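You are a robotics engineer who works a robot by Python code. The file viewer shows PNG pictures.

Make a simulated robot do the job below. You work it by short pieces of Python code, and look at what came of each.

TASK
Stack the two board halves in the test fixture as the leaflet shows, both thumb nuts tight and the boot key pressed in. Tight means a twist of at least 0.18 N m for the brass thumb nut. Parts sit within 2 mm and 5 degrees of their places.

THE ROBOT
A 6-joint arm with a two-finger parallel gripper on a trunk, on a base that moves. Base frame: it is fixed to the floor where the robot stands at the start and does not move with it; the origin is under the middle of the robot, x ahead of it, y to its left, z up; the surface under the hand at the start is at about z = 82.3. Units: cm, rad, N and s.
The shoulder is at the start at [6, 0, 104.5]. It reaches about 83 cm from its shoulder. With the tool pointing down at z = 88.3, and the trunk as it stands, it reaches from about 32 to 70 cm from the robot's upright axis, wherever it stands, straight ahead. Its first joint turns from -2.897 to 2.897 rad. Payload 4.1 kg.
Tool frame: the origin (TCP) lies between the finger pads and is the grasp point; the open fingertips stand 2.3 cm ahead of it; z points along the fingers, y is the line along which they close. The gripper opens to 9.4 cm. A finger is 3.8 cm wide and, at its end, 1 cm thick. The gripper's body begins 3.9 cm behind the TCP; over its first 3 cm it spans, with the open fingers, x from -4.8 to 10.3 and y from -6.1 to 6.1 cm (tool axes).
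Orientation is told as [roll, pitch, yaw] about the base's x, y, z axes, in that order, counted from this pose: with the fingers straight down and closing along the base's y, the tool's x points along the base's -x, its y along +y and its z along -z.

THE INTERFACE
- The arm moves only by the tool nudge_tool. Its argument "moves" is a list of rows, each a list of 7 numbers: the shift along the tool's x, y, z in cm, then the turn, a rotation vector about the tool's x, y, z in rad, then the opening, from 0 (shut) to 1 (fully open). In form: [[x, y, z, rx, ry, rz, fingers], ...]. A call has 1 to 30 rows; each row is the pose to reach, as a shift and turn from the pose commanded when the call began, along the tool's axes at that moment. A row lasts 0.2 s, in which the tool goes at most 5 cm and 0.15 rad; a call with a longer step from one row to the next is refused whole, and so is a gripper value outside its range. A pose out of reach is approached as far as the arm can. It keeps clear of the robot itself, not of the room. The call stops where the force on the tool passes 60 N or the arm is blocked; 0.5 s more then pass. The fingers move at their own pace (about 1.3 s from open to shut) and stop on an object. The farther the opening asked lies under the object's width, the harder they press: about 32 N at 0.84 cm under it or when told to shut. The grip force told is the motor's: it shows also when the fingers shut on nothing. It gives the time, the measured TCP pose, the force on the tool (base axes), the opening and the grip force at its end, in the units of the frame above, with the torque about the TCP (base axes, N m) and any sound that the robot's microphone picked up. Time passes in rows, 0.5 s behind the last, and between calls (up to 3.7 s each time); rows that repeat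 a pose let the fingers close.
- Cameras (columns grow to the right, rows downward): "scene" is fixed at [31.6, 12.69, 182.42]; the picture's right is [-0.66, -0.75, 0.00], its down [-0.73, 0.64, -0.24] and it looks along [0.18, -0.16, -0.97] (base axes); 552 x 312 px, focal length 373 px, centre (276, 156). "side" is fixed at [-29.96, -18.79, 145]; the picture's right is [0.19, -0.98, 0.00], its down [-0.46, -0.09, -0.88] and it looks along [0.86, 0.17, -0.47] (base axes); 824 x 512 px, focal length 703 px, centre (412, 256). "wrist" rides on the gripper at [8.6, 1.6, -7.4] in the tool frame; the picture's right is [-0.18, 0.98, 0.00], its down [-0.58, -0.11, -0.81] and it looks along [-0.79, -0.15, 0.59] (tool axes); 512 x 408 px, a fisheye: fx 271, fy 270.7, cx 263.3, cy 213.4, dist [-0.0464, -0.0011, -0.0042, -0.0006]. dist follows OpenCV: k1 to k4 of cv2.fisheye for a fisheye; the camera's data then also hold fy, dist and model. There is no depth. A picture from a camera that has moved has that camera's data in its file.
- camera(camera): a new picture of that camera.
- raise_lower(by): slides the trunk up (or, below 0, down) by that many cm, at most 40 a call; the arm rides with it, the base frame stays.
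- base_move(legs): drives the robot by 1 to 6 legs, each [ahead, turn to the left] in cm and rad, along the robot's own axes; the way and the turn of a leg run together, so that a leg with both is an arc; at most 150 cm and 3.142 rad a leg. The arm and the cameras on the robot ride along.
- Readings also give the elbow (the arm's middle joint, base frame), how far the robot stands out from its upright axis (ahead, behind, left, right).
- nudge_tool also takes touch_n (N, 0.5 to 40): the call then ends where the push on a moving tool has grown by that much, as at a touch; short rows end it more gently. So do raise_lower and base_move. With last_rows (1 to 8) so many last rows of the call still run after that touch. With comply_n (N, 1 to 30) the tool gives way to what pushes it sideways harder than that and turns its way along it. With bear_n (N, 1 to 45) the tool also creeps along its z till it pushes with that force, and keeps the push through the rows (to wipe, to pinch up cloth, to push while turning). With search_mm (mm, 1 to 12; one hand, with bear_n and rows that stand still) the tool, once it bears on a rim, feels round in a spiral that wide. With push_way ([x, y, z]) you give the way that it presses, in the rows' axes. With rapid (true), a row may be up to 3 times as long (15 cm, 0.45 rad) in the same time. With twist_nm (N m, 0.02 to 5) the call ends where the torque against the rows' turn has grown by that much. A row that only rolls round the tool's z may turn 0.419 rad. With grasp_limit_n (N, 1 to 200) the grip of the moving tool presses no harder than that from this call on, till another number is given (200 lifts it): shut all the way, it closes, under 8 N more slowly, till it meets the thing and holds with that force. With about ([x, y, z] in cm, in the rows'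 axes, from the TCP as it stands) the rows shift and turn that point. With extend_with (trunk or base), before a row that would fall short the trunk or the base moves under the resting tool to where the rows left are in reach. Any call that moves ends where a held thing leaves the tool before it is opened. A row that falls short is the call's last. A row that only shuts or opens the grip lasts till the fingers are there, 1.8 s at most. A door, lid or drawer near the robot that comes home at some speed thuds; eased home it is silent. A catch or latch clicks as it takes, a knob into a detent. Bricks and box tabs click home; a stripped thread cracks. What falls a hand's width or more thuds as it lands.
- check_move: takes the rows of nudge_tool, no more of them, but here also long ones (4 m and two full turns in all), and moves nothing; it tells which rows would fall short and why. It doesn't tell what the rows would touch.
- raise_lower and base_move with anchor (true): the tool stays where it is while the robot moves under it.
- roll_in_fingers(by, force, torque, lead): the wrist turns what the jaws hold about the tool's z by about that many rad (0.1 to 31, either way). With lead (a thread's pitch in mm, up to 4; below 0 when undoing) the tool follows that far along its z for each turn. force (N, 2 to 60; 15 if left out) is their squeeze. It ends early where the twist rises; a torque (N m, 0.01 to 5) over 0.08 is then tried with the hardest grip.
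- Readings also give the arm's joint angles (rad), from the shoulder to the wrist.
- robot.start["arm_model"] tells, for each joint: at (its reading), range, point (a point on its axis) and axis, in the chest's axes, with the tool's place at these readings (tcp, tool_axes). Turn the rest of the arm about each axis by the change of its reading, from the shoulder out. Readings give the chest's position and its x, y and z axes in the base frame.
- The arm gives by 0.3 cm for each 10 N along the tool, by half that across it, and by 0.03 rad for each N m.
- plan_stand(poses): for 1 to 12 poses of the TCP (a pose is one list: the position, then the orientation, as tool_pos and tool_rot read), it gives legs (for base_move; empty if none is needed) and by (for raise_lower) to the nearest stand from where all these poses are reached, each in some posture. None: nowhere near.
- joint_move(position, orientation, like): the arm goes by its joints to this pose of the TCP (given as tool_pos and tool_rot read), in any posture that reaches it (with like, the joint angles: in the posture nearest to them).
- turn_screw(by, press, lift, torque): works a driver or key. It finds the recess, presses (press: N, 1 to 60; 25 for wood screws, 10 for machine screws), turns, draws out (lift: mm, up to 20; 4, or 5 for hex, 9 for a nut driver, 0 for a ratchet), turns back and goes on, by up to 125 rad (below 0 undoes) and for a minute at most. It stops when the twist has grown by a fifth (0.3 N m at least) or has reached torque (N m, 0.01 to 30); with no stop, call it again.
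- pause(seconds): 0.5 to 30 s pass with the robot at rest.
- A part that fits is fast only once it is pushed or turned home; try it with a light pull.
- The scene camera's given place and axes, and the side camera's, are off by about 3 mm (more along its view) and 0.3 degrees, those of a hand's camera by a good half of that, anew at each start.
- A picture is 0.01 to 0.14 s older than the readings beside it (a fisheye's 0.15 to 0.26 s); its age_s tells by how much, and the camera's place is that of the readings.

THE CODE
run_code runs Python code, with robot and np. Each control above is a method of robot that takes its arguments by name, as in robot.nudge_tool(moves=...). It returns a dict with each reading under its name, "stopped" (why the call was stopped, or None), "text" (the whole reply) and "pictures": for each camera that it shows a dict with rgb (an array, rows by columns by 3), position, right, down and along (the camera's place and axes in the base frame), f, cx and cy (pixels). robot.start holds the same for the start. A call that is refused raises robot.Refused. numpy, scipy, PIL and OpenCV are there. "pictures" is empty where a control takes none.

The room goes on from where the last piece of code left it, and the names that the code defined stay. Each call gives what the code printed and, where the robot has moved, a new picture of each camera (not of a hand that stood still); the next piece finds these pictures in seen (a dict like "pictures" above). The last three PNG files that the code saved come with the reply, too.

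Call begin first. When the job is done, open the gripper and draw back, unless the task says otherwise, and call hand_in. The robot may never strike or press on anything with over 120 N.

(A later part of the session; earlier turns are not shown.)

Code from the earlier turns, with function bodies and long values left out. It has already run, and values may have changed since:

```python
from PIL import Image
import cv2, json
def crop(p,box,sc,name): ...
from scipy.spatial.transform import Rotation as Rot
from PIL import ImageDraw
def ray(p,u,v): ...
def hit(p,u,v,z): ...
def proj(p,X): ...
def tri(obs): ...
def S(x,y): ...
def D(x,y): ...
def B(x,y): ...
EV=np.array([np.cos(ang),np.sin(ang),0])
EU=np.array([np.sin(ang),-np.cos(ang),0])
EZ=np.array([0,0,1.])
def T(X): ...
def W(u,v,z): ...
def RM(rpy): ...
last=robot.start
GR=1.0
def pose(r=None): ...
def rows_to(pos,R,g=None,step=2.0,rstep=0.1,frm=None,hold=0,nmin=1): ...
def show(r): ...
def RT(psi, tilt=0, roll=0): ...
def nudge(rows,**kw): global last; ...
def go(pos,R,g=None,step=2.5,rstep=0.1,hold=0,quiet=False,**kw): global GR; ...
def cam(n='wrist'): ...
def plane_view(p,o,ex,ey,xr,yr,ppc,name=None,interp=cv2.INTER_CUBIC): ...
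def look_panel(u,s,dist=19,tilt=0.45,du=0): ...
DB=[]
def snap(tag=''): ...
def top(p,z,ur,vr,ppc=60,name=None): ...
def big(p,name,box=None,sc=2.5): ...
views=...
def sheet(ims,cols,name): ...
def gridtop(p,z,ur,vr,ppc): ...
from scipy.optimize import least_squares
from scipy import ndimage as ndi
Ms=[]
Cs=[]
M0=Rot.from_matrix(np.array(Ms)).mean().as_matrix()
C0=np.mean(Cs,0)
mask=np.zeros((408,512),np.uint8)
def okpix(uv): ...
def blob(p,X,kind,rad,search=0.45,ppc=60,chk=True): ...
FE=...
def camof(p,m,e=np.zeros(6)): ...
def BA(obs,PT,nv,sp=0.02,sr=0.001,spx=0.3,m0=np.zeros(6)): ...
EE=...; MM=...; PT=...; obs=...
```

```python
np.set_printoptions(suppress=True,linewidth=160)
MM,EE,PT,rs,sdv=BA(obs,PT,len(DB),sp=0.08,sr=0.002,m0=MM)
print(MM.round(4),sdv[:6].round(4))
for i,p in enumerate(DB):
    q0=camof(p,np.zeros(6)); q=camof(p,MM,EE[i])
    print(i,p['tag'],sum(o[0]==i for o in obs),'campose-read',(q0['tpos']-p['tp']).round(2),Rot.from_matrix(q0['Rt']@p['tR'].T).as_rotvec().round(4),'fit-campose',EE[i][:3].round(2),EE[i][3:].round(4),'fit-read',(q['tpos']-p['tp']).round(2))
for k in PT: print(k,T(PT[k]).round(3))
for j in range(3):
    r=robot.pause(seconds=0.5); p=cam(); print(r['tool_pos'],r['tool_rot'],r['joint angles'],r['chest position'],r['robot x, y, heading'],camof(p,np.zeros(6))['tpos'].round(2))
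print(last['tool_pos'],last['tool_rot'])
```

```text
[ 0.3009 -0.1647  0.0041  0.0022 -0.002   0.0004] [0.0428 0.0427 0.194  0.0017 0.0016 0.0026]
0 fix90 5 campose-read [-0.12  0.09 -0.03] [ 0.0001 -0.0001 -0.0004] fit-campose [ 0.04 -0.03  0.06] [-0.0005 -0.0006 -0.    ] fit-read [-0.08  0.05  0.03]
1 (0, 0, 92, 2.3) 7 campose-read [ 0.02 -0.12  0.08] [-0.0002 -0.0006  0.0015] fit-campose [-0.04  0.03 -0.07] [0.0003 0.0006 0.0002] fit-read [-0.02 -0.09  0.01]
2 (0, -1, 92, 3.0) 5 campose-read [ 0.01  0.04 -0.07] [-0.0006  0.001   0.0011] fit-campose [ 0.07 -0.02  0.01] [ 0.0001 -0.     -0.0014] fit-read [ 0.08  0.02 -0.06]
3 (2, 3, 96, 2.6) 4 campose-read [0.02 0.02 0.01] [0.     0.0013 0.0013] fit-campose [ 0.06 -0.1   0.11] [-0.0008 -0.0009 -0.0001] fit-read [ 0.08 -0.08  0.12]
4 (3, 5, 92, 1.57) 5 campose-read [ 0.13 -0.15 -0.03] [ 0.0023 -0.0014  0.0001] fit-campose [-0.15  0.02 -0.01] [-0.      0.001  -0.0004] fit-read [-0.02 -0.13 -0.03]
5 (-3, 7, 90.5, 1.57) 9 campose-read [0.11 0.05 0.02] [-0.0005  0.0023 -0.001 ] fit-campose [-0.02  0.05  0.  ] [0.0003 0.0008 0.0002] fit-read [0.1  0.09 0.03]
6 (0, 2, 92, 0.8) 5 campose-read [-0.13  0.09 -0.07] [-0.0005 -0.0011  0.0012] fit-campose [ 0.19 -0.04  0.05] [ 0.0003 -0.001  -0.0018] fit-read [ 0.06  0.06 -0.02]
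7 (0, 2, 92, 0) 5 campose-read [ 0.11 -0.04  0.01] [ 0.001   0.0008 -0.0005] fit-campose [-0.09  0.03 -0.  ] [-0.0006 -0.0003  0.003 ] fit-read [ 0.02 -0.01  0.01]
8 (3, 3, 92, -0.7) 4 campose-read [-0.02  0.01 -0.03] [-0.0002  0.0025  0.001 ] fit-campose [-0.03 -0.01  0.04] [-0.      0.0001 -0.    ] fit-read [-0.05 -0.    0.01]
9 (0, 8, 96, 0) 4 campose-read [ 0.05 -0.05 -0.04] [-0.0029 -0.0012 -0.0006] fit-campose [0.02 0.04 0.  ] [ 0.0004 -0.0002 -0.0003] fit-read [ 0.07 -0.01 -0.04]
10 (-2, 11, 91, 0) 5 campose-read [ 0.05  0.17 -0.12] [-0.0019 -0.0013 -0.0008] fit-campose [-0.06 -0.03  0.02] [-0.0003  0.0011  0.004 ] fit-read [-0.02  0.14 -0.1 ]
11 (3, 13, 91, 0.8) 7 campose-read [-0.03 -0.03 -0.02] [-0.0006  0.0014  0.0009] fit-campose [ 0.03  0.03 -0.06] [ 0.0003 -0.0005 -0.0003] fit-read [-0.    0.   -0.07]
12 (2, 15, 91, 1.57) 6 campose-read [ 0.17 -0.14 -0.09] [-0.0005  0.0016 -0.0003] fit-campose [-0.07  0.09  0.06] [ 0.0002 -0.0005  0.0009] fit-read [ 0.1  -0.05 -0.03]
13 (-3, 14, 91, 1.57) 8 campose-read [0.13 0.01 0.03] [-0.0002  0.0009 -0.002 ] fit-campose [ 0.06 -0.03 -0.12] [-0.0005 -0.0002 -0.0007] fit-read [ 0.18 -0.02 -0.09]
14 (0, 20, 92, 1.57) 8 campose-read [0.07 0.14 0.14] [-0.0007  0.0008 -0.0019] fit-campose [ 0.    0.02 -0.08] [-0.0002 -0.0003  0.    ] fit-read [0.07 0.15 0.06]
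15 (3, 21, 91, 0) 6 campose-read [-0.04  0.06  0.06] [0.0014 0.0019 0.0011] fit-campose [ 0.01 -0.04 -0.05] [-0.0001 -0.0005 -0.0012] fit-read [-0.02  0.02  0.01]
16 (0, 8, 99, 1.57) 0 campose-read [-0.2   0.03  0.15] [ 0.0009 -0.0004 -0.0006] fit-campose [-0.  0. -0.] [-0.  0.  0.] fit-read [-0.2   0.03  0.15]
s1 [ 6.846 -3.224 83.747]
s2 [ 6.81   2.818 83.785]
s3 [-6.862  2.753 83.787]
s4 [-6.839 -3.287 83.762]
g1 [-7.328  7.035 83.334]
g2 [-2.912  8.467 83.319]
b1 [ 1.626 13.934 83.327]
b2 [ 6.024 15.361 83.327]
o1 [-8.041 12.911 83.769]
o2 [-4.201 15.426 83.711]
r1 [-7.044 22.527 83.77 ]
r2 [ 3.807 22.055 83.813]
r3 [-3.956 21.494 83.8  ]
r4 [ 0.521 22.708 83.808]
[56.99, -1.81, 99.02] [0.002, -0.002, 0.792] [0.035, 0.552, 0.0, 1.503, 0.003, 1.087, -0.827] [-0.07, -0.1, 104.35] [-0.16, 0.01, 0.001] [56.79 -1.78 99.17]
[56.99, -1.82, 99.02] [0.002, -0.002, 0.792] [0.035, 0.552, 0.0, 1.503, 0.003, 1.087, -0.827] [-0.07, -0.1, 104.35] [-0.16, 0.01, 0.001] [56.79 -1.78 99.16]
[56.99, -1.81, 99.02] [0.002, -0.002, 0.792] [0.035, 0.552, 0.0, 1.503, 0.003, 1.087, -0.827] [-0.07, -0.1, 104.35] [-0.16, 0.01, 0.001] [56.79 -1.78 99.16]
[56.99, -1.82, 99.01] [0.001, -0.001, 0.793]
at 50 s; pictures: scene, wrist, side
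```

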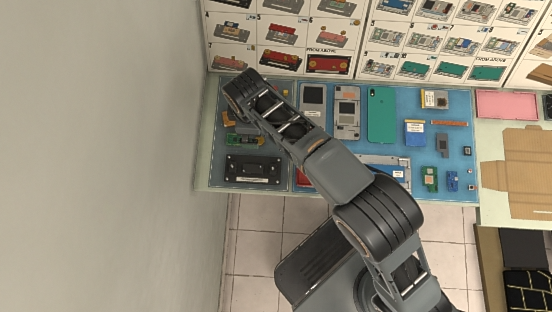

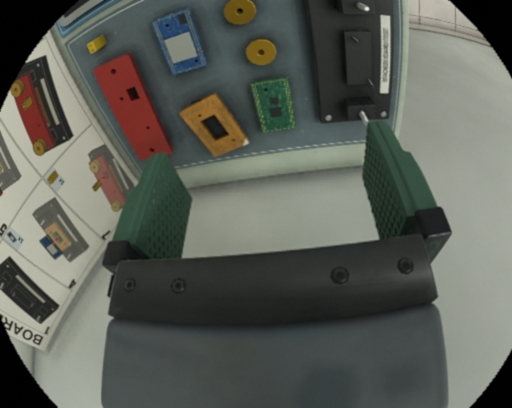

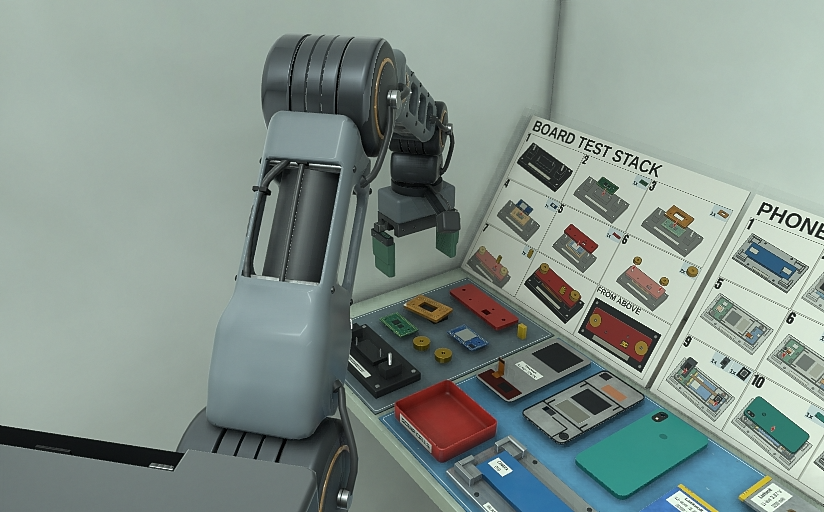

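```python
Q=[camof(p,MM,EE[i]) for i,p in enumerate(DB)]
def vert_view(q,X,w=0.8,zr=(83.6,87.8),ppc=100,gain=2.0):
    d=X-q['position']; d[2]=0; d/=np.linalg.norm(d); ex=np.array([d[1],-d[0],0])
    o=np.array([X[0],X[1],0]); im=plane_view(q,o,ex,EZ,(-w,w),zr,ppc)
    im=Image.fromarray(np.clip(im*gain,0,255).astype(np.uint8)); dr=ImageDraw.Draw(im)
    for z in np.arange(np.ceil(zr[0]*2)/2,zr[1],0.5):
        y=(zr[1]-z)*ppc; dr.line([0,y,10,y],fill='yellow'); dr.text((12,y-5),'%.1f'%z,fill='yellow')
    dr.line([w*ppc,0,w*ppc,12],fill='red'); dr.line([w*ppc,im.height-12,w*ppc,im.height],fill='red')
    return np.array(im)
FC=np.mean([PT[k] for k in('s1','s2','s3','s4')],0); FU=(PT['s1']+PT['s2']-PT['s3']-PT['s4']);FU[2]=0;FU/=np.linalg.norm(FU);FV=np.cross(EZ,FU)
FC[2]=0; print(T(FC),np.arctan2(FU@EV,FU@EU))
def F(a,b,z): return FC+a*FU+b*FV+z*EZ
def TF(X): X=np.asarray(X)-FC; return np.stack([X@FU,X@FV,X@EZ],-1)
vs=[0,1,2,3,4,5,6,7,8]
ims=[]
for a,b in [(2.2,0.5),(-2.2,-0.9)]:
    ims+=[vert_view(Q[i],F(a,b,0),zr=(83.8,86.8),gain=2.5) for i in vs]
sheet(ims,len(vs),'a.png')
ims=[]
for a,b in [(5.4,0),(-5.4,0)]:
    ims+=[vert_view(Q[i],F(a,b,0),zr=(84.5,88),gain=1.3) for i in vs]
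sheet(ims,len(vs),'b.png')
def ftop(q,z,ur,vr,ppc,gain=1):
    im=Image.fromarray(np.clip(plane_view(q,F(0,0,z),FU,FV,ur,vr,ppc)*float(gain),0,255).astype(np.uint8)); d=ImageDraw.Draw(im)
    for u in range(int(np.ceil(ur[0])),int(ur[1])+1):
        x=(u-ur[0])*ppc; d.line([x,0,x,8],fill='yellow'); d.text((x+2,8),str(u),fill='yellow')
    for v in range(int(np.ceil(vr[0])),int(vr[1])+1):
        y=(vr[1]-v)*ppc; d.line([0,y,8,y],fill='yellow'); d.text((10,y-5),str(v),fill='yellow')
    return np.array(im)
sheet([ftop(Q[i],84.4,(-8,8),(-4,4),50,2.5) for i in (0,2,6,7,1,8)],2,'c.png')
```

```text
[-0.01136475 -0.2351688   0.        ] 0.00469846365014662
at 50 s; pictures: a.png, b.png, c.png
```

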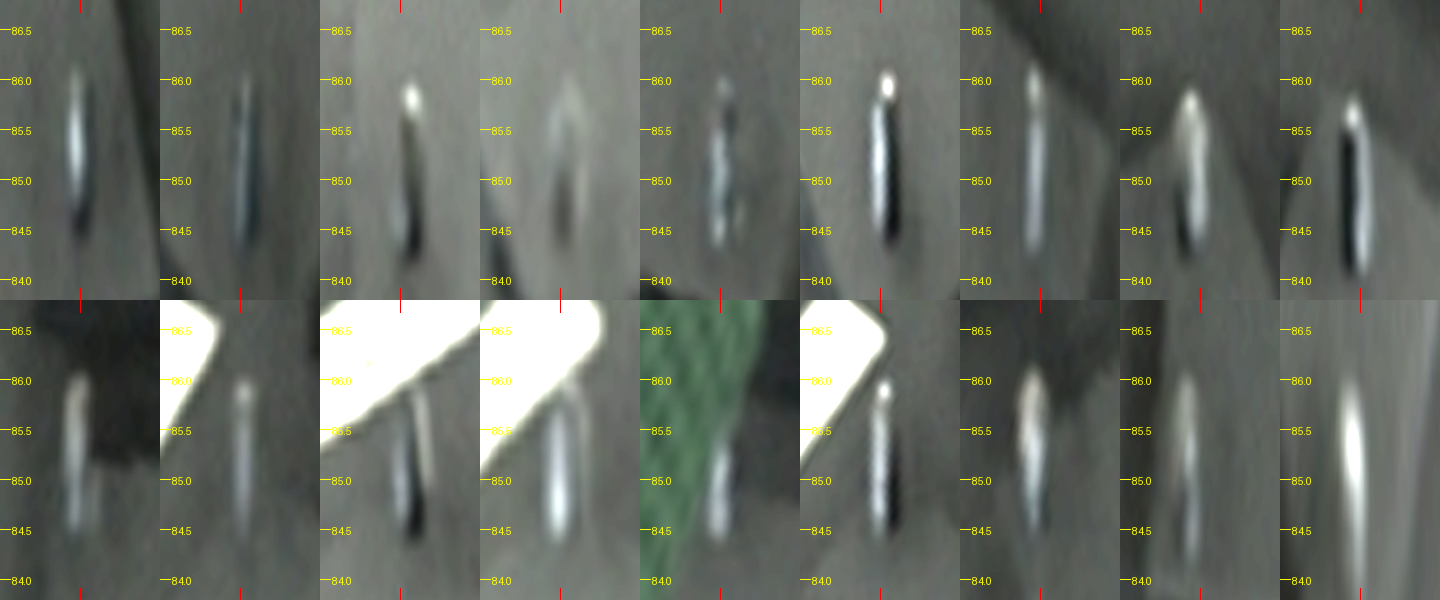

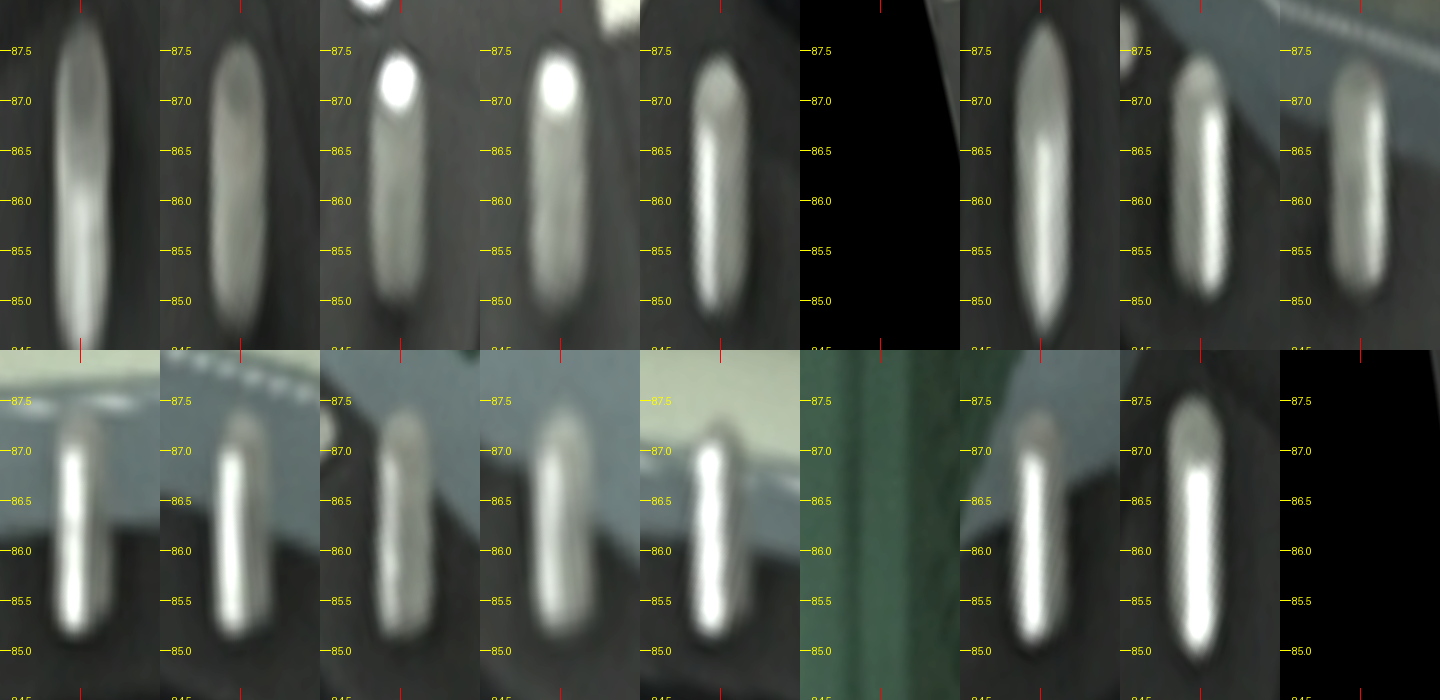

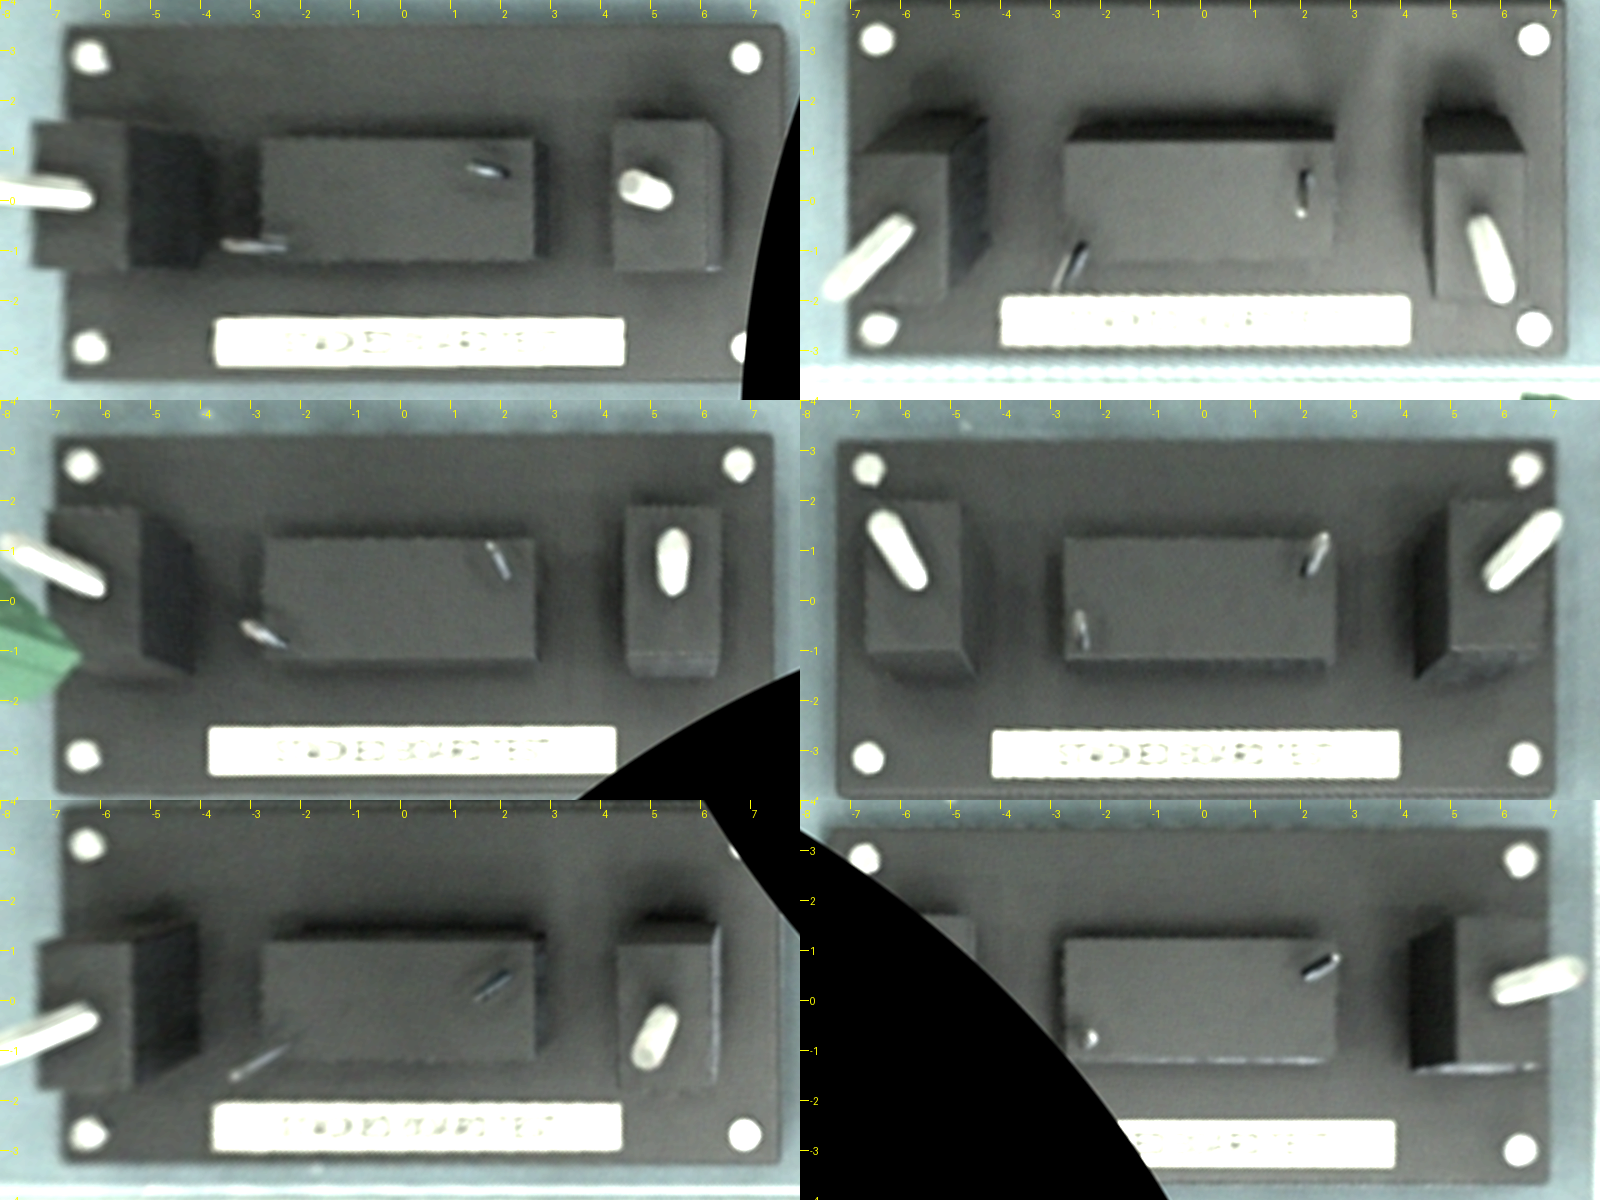

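```python
# track the commanded pose from here on
q=camof(DB[-1],np.zeros(6))
CP=(q['tpos']+np.array(last['tool_pos']))/2; CR=RM(last['tool_rot'])
LOG=[]
def mv(pos=None,R=None,g=None,step=2.0,rstep=0.1,hold=1,nmin=1,quiet=False,**kw):
    global CP,CR,GR
    pos=CP.copy() if pos is None else np.asarray(pos,float); R=CR.copy() if R is None else R
    if g is not None: GR=g
    rows=rows_to(pos,R,step=step,rstep=rstep,frm=(CP,CR),hold=hold,nmin=nmin); assert len(rows)<=30,len(rows)
    r=nudge(rows,**kw)
    if r['stopped'] or 'short' in r['text']:
        print('!!',r['stopped'],[l for l in r['text'].split('\n') if 'short' in l]); CP,CR=pose(r)
    else: CP,CR=pos,R
    LOG.append((CP.copy(),CR.copy(),r))
    if not quiet: show(r)
    return r
def show(r):
    p=np.array(r['tool_pos']); known=('time','tool_pos','tool_rot','wrist_force','ft_torque','grip_width','gripper_force','joint angles','elbow','trunk travel','robot x','stands out','chest','joints allow')
    print('t',r['time'],'F-frame',TF(p).round(2),'rot',r['tool_rot'],'F',r['wrist_force'],'M',r['ft_torque'],'w',r['grip_width'],'gf',r['gripper_force'],[l for l in r['text'].split('\n') if not l.startswith(known)])
PSI=np.pi/2+np.arctan2(FU@EV,FU@EU)
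RF=RT(PSI)
mv(F(0,0,92),RF,g=4.0/9.4,hold=3)
p=snap('f92'); 
mv(F(0,0,88.5),RF,hold=2); p=snap('f88'); big(p,'a.png')
mv(F(0,0,86.8),RF,hold=2); p=snap('f87'); big(p,'b.png')
```

```text
t 51.6 F-frame [-0.05 -0.05 91.89] rot [0.002, -0.002, 0.792] F [0.4, -0.2, 0.7] M [0.0, 0.01, -0.02] w 4.0 gf 0.2 ['mean force: [0.0, 0.43, 0.02]']
t 52.5 F-frame [-0.03 -0.07 88.51] rot [0.002, 0.0, 0.792] F [-0.8, 0.3, -0.2] M [-0.03, 0.02, 0.01] w 4.0 gf 0.0 ['mean force: [-0.39, -0.13, -0.22]']
t 53.2 F-frame [-0.04 -0.07 86.76] rot [0.002, -0.002, 0.792] F [-0.2, 0.0, -0.4] M [-0.01, 0.03, -0.03] w 4.0 gf 0.1 ['mean force: [0.37, 0.15, -0.74]']
at 53 s; pictures: scene, wrist, side, a.png, b.png
```

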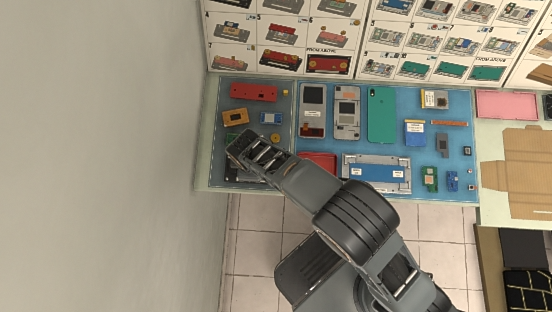

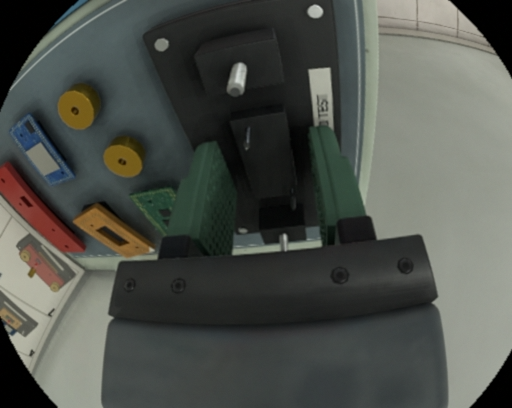

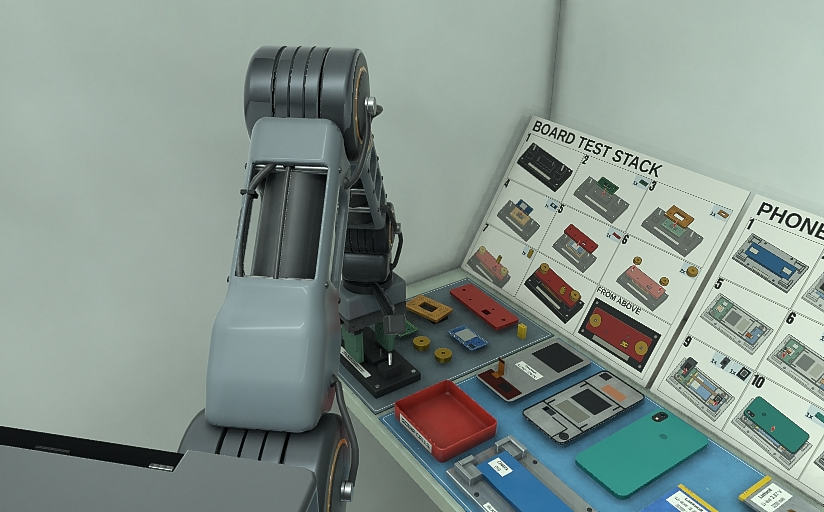

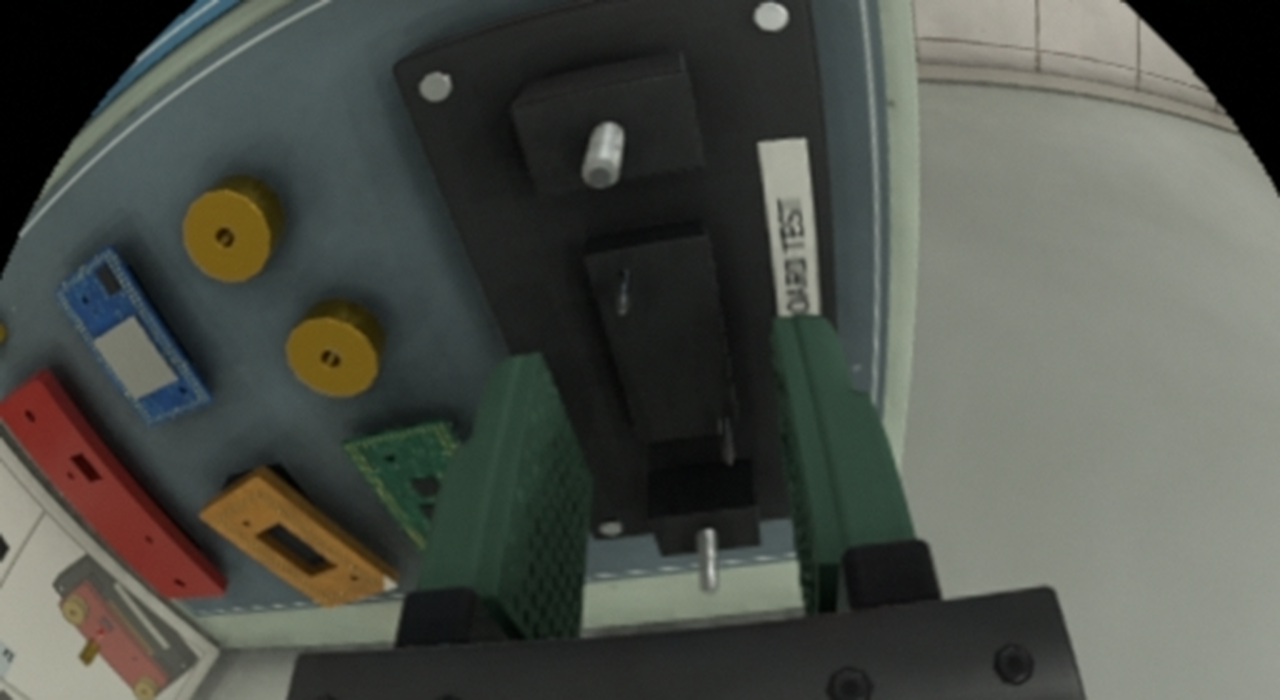

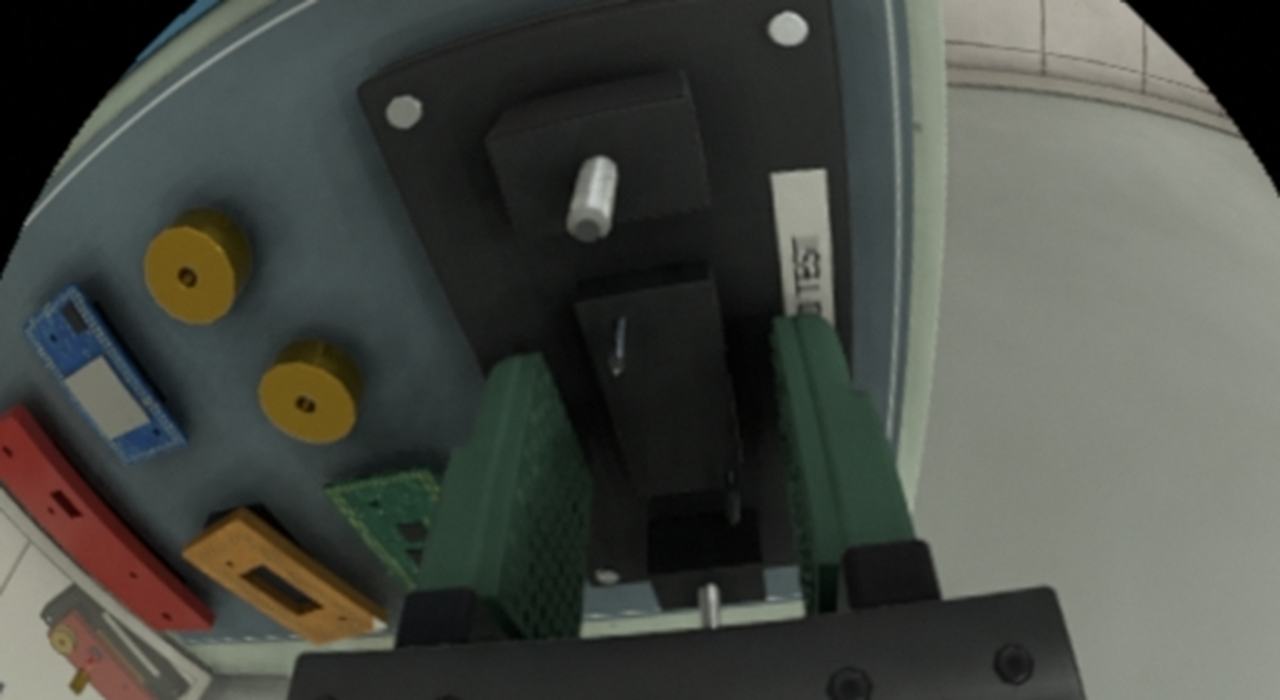

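```python
r=mv(F(0,0,85.5),RF,step=0.08,hold=0,touch_n=3)
r=robot.pause(seconds=0.6); last=r; show(r)
p=snap('touch'); big(p,'a.png')
print(TF(camof(p,np.zeros(6))['tpos']))
mv(F(0,0,88.5),RF,hold=2); p=snap('f88b')
```

```text
!! stopped in row 15: the force on the tool changed by as much as was asked; the commanded pose now lies on the row's line, as far along as the tool got []
t 56.6 F-frame [-0.17 -0.03 85.88] rot [0.002, 0.0, 0.792] F [-0.2, 0.7, 1.1] M [-0.01, -0.02, 0.01] w 4.04 gf 0.1 ["stopped in row 15: the force on the tool changed by as much as was asked; the commanded pose now lies on the row's line, as far along as the tool got"]
t 57.2 F-frame [-0.17 -0.03 85.88] rot [0.002, -0.002, 0.792] F [-0.4, 0.3, -0.3] M [-0.02, 0.01, 0.0] w 4.04 gf 0.0 ['mean force: [0.16, 0.1, 0.49]']
[-0.20451958 -0.01258526 86.10264988]
t 58.1 F-frame [ 0.05  0.02 88.52] rot [0.002, 0.0, 0.792] F [0.0, 0.3, -0.1] M [0.01, 0.01, -0.02] w 4.04 gf 0.1 ['mean force: [-0.37, 0.42, 0.44]']
at 58 s; pictures: scene, wrist, side, a.png
```

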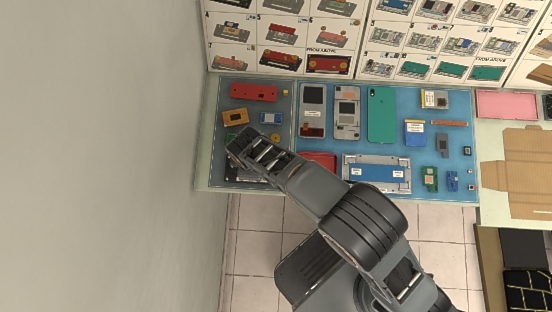

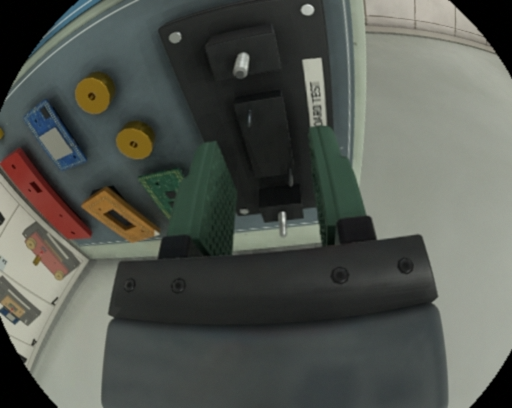

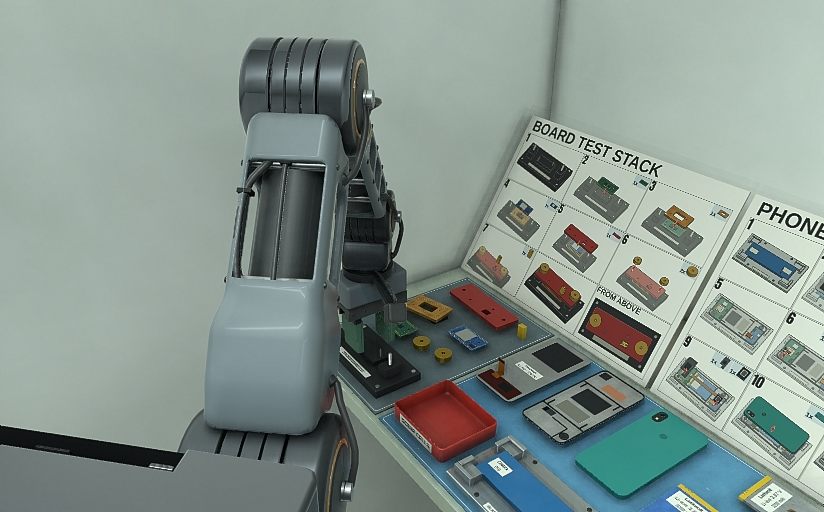

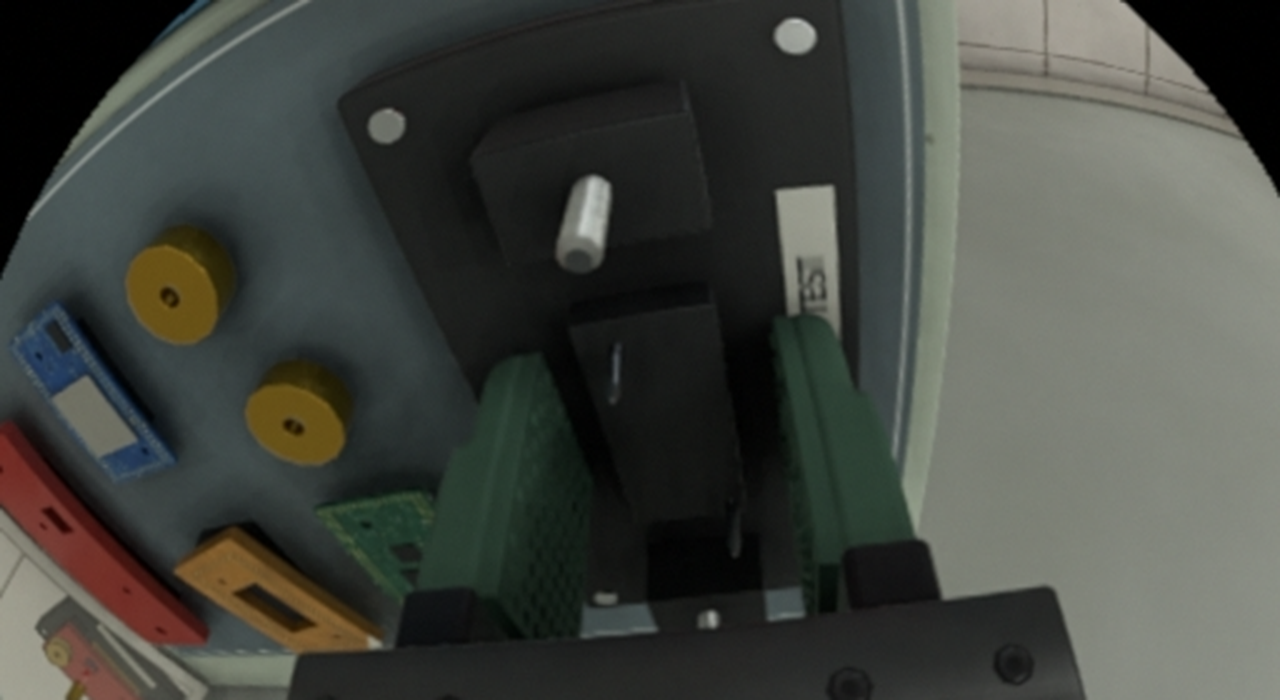

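```python
def mv(pos=None,R=None,g=None,step=2.0,rstep=0.1,hold=1,nmin=1,quiet=False,**kw):
    global CP,CR,GR
    pos=CP.copy() if pos is None else np.asarray(pos,float); R=CR.copy() if R is None else R
    if g is not None: GR=g
    rows=rows_to(pos,R,step=step,rstep=rstep,frm=(CP,CR),hold=hold,nmin=nmin); assert len(rows)<=30,len(rows)
    r=nudge(rows,**kw)
    if r['stopped'] and "row's line" in r['stopped'] and np.linalg.norm(pos-CP)>1e-6:
        d=pos-CP; s=np.clip((np.array(r['tool_pos'])-CP)@d/(d@d),0,1)
        CR=CR@Rot.from_rotvec(s*Rot.from_matrix(CR.T@R).as_rotvec()).as_matrix(); CP=CP+s*d
    elif r['stopped'] or 'short' in r['text']:
        print('!!'); CP,CR=pose(r)
    else: CP,CR=pos,R
    LOG.append((CP.copy(),CR.copy(),r))
    if not quiet: show(r)
    return r
for i,p in enumerate(DB): p['w']=9.4 if i<17 else 4.0
def snap(tag='',keep=True):
    p=dict(cam()); p['tp']=np.array(last['tool_pos']); p['tR']=RM(last['tool_rot']); p['tag']=tag; p['w']=last['grip_width']; p['CP']=CP.copy(); p['CR']=CR.copy()
    if keep: DB.append(p)
    return p
C0=np.array([8.6,1.6,-7.4])+0  # keep the nominal mount as the reference
def camof(p,m,e=np.zeros(6)):
    Rc=np.stack([p['right'],p['down'],p['along']],1); Rt=Rc@M0.T; tp=np.array(p['position'])-Rt@C0n
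    tp=(tp+p['tp'])/2; Rt=Rt@Rot.from_rotvec(0.5*Rot.from_matrix(Rt.T@p['tR']).as_rotvec()).as_matrix()
    Rt=Rot.from_rotvec(e[3:]).as_matrix()@Rt; tp=tp+e[:3]
    Rn=Rt@Rot.from_rotvec(m[3:]).as_matrix()@M0
    q=dict(p); q['position']=tp+Rt@(C0n+m[:3]); q['right'],q['down'],q['along']=Rn.T; q['Rt']=Rt;q['tpos']=tp
    return q
C0n=np.mean([p['tR'].T@(p['position']-p['tp']) for p in DB],0); print(C0n)
def toolcam(p=None):
    q=dict(p or DB[0]); q['position']=C0n+MM[:3]; q['right'],q['down'],q['along']=(Rot.from_rotvec(MM[3:]).as_matrix()@M0).T; return q
_mk={}
def getmask(w):
    w=round(w,1)
    if w not in _mk:
        m=np.zeros((408,512),np.uint8); cv2.circle(m,(263,213),270,1,-1); tc=toolcam()
        for s in(1,-1):
            P_=[[x,s*(w/2+y),z] for x,y,z in [(a,b,2.3) for a in(-1.3,1.3) for b in(0,1.1)]+[(a,b,c) for a in(-1.95,1.95) for b,c in((0,0),(1.5,0),(0,-3.9),(2.2,-3.9))]]
            cv2.fillConvexPoly(m,cv2.convexHull(np.round(proj(tc,np.array(P_))).astype(np.int32)),0)
        cv2.fillPoly(m,[np.array([(112,260),(425,232),(452,408),(100,408)])],0); m[:2]=0;m[:,:2]=0;m[:,-2:]=0
        _mk[w]=m
    return _mk[w]
def patch(q,X,h,ppc):
    t=T(X); return top(q,t[2],(t[0]-h,t[0]+h),(t[1]-h,t[1]+h),ppc).astype(float),t
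def disc(q,X,rad,ppc=50):
    # centre of a yellow disc (nut top), from its far half outline with free radius
    h=rad+0.5; im,t=patch(q,X,h,ppc); g=ndi.gaussian_filter(im[...,0]-im[...,2],1.0)
    d=T(X)[:2]-T(q['position'])[:2]; a0=np.arctan2(d[1],d[0]); pts=[]
    for a in a0+np.linspace(-1.5,1.5,31):
        rs=np.arange(rad-0.35,rad+0.35,0.01); pr=ndi.map_coordinates(g,[(h-rs*np.sin(a))*ppc,(h+rs*np.cos(a))*ppc],order=1)
        if pr[:8].mean()-pr[-8:].mean()<25: return None
        mid=(pr[:8].mean()+pr[-8:].mean())/2; j=np.where(pr>mid)[0].max(); pts.append([rs[j]*np.cos(a),rs[j]*np.sin(a)])
    pts=np.array(pts); s=least_squares(lambda c:np.hypot(*(pts-c[:2]).T)-c[2],[0,0,rad]); 
    return proj(q,W(t[0]+s.x[0],t[1]+s.x[1],t[2])),s.x[2]
def corner(q,X,sx,sy,ppc=60):
    # corner of the bright label; (sx,sy) points into it
    h=0.9; im,t=patch(q,X,h,ppc); g=im.mean(2); ds=np.arange(-0.3,0.22,0.005); out=[]
    for ax,s,s2 in((0,sx,sy),(1,sy,sx)):
        ts=np.arange(0.2,0.7,0.03); A=h+s*ds[:,None]+0*ts; Bq=h+s2*ts[None,:]+0*ds[:,None]
        x,y=(A,Bq) if ax==0 else (Bq,A)
        pr=ndi.map_coordinates(g,[(2*h-y)*ppc,x*ppc],order=1).mean(1)
        if pr.max()-pr[:10].mean()<40: return None
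        mid=(pr.max()+pr[:10].mean())/2; out.append(s*ds[np.where(pr>mid)[0].min()])
    return proj(q,W(t[0]+out[0],t[1]+out[1],t[2])),0
for k,(a,b,sx,sy) in dict(l1=(4.25,-2.5,-1,-1),l2=(4.25,-3.5,-1,1),l3=(-4.25,-2.5,1,-1),l4=(-4.25,-3.5,1,1)).items():
    FE[k]=(None,'corner',(sx,sy)); PT[k]=F(a,b,83.72)
for k,t in dict(n1=(1.2,8.2,83.6),n2=(5.5,9.1,83.6)).items():
    FE[k]=(None,'dark',0.25); PT[k]=W(*t)
def detect(q,k,se=0.3):
    global mask
    mask=getmask(q['w']); _,kind,rad=FE[k]
    if np.linalg.norm(PT[k]-q['position'])>24: return None
    if kind=='corner':
        if not all(okpix(proj(q,PT[k]+a*rad[0]*EU+b*rad[1]*EV)) for a in(-.3,.7) for b in(-.3,.7)): return None
        return corner(q,PT[k],*rad)
    return blob(q,PT[k],kind,rad,se)
EE=np.zeros((len(DB),6)); MM[:3]+=np.array([8.65101131,1.63447166,-7.45767372])-C0n
for it,se in enumerate([0.4,0.25,0.25]):
    obs=[]
    for i,p in enumerate(DB):
        q=camof(p,MM,EE[i])
        for k in FE:
            b=detect(q,k,se)
            if b: obs.append((i,k,b[0]))
    MM,EE,PT,rs,sdv=BA(obs,PT,len(DB),sp=0.048,sr=0.0009,spx=0.25,m0=MM)
    e=np.array([np.linalg.norm(r[2]) for r in rs]); print(len(obs),np.median(e),[(i,k,r.round(1)) for i,k,r in rs if np.linalg.norm(r)>0.8])
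print(MM.round(4),sdv[:6].round(4),EE.std(0))
for k in PT: print(k,TF(PT[k]).round(3),sum(o[1]==k for o in obs))
Q=[camof(p,MM,EE[i]) for i,p in enumerate(DB)]
for i in range(17,len(DB)): print(DB[i]['tag'],TF(Q[i]['tpos']).round(3),Rot.from_matrix(Q[i]['Rt']@RF.T).as_rotvec().round(4))
```

```text
[ 8.64112084  1.62070792 -7.47801053]
196 0.09785659133346672 [(5, 'o2', array([-0.4, -1.2]))]
200 0.09837242157578063 [(5, 'o2', array([-0.4, -1.2]))]
200 0.09849908248461609 [(5, 'o2', array([-0.4, -1.2]))]
[ 0.3006 -0.1468 -0.0001  0.0021 -0.0019  0.0033] [0.0244 0.0244 0.1914 0.0009 0.0009 0.0018] [0.056132   0.03647967 0.04166634 0.0002382  0.00025848 0.00099018]
s1 [ 6.822 -3.026 83.799] 7
s2 [ 6.83   3.007 83.847] 15
s3 [-6.812  3.049 83.841] 14
s4 [-6.839 -2.983 83.811] 5
g1 [-7.253  7.33  83.38 ] 8
g2 [-2.831  8.718 83.373] 18
b1 [ 1.737 14.14  83.373] 14
b2 [ 6.135 15.535 83.363] 12
o1 [-7.953 13.189 83.786] 6
o2 [-4.066 15.672 83.768] 11
r1 [-6.857 22.783 83.822] 2
r2 [ 3.972 22.242 83.85 ] 6
r3 [-3.783 21.732 83.848] 5
r4 [ 0.692 22.914 83.85 ] 6
l1 [ 4.215 -2.435 83.714] 12
l2 [ 4.212 -3.362 83.716] 11
l3 [-4.255 -2.403 83.727] 7
l4 [-4.263 -3.339 83.723] 6
n1 [ 1.235  8.326 83.647] 19
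n2 [ 5.54   9.214 83.645] 16
f92 [-0.092 -0.059 91.941] [ 0.002  -0.0001 -0.0044]
f88 [-0.048  0.02  88.456] [ 0.0013  0.0007 -0.0048]
f87 [-0.102  0.017 86.716] [ 0.0015  0.0007 -0.0044]
touch [-0.124 -0.007 85.978] [ 0.0023  0.0001 -0.0042]
f88b [ 0.142 -0.026 88.59 ] [ 0.0018  0.0016 -0.0042]
at 58 s; pictures: none, as the robot has not moved
```

```python
FC=np.mean([PT[k] for k in('s1','s2','s3','s4')],0); FU=(PT['s1']+PT['s2']-PT['s3']-PT['s4']);FU[2]=0;FU/=np.linalg.norm(FU);FV=np.cross(EZ,FU);FC[2]=0
PSI=np.pi/2+np.arctan2(FU@EV,FU@EU); RF=RT(PSI); print(T(FC),PSI-np.pi/2)
for k in PT: print(k,TF(PT[k]).round(3))
c=(PT['r1']+PT['r2'])/2; e=(PT['r2']-PT['r1']); e[2]=0; L=np.linalg.norm(e); e/=L; n=np.cross(EZ,e)
print(L,[(round((PT[k]-c)@e,3),round((PT[k]-c)@n,3)) for k in('r3','r4')])
for a in 'gbo': d=TF(PT[a+'2'])-TF(PT[a+'1']); print(a,np.hypot(*d[:2]),np.arctan2(d[1],d[0])-np.arctan2(1.4,4.4))
PIN1=(-2.3,-0.9);PIN2=(2.1,0.5)
ims=[]
vs=[20,19,18,5,7,8,2,1]
for a,b in [PIN2,PIN1]:
    for i in vs:
        m=vert_view(Q[i],F(a,b,0),w=0.5,zr=(84.1,86.5),ppc=180,gain=2.3); m[::6,90-21]=(255,0,0); m[::6,90+21]=(255,0,0); ims.append(m)
sheet(ims,len(vs),'a.png')
ims=[]
for a,b in [(5.4,0),(-5.4,0)]:
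    for i in vs:
        m=vert_view(Q[i],F(a,b,0),w=0.6,zr=(85,87.8),ppc=150,gain=1.2); m[::6,90-37]=(255,0,0); m[::6,90+37]=(255,0,0); ims.append(m)
sheet(ims,len(vs),'b.png')
tc=toolcam(DB[20]); ims=[]
for p,y in((DB[20],-2.0),(DB[0],-4.7),(DB[0],4.7)):
    im=plane_view(toolcam(p),np.array([0,y,0]),np.array([1.,0,0]),np.array([0,0,-1.]),(-3,3),(-3.5,3),80); im=np.clip(im*2.0,0,255).astype(np.uint8)
    im[240,::4]=255; im[::4,240]=255; im[240+184,::4]=(255,0,0); im[::4,240+152]=(255,0,0); im[::4,240-152]=(255,0,0); ims.append(im)
sheet(ims,3,'c.png')
```

```text
[-0.01128971 -0.22327187  0.        ] 0.0015818140686747473
s1 [ 6.831 -3.016 83.799]
s2 [ 6.82   3.016 83.847]
s3 [-6.821  3.016 83.841]
s4 [-6.83  -3.016 83.811]
g1 [-7.276  7.295 83.38 ]
g2 [-2.859  8.697 83.373]
b1 [ 1.693 14.134 83.373]
b2 [ 6.087 15.542 83.363]
o1 [-7.994 13.153 83.786]
o2 [-4.115 15.648 83.768]
r1 [-6.928 22.75  83.822]
r2 [ 3.902 22.242 83.85 ]
r3 [-3.851 21.708 83.848]
r4 [ 0.621 22.904 83.85 ]
l1 [ 4.223 -2.434 83.714]
l2 [ 4.223 -3.361 83.716]
l3 [-4.248 -2.428 83.727]
l4 [-4.253 -3.365 83.723]
n1 [ 1.209  8.318 83.647]
n2 [ 5.511  9.219 83.645]
10.841932594791016 [(np.float64(-2.299), np.float64(-0.896)), (np.float64(2.112), np.float64(0.508))]
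g 4.634574923243229 -0.0007435826868667506
b 4.614156885365774 0.002049007591796548
o 4.612838653354106 0.26347176910755327
at 58 s; pictures: a.png, b.png, c.png
```

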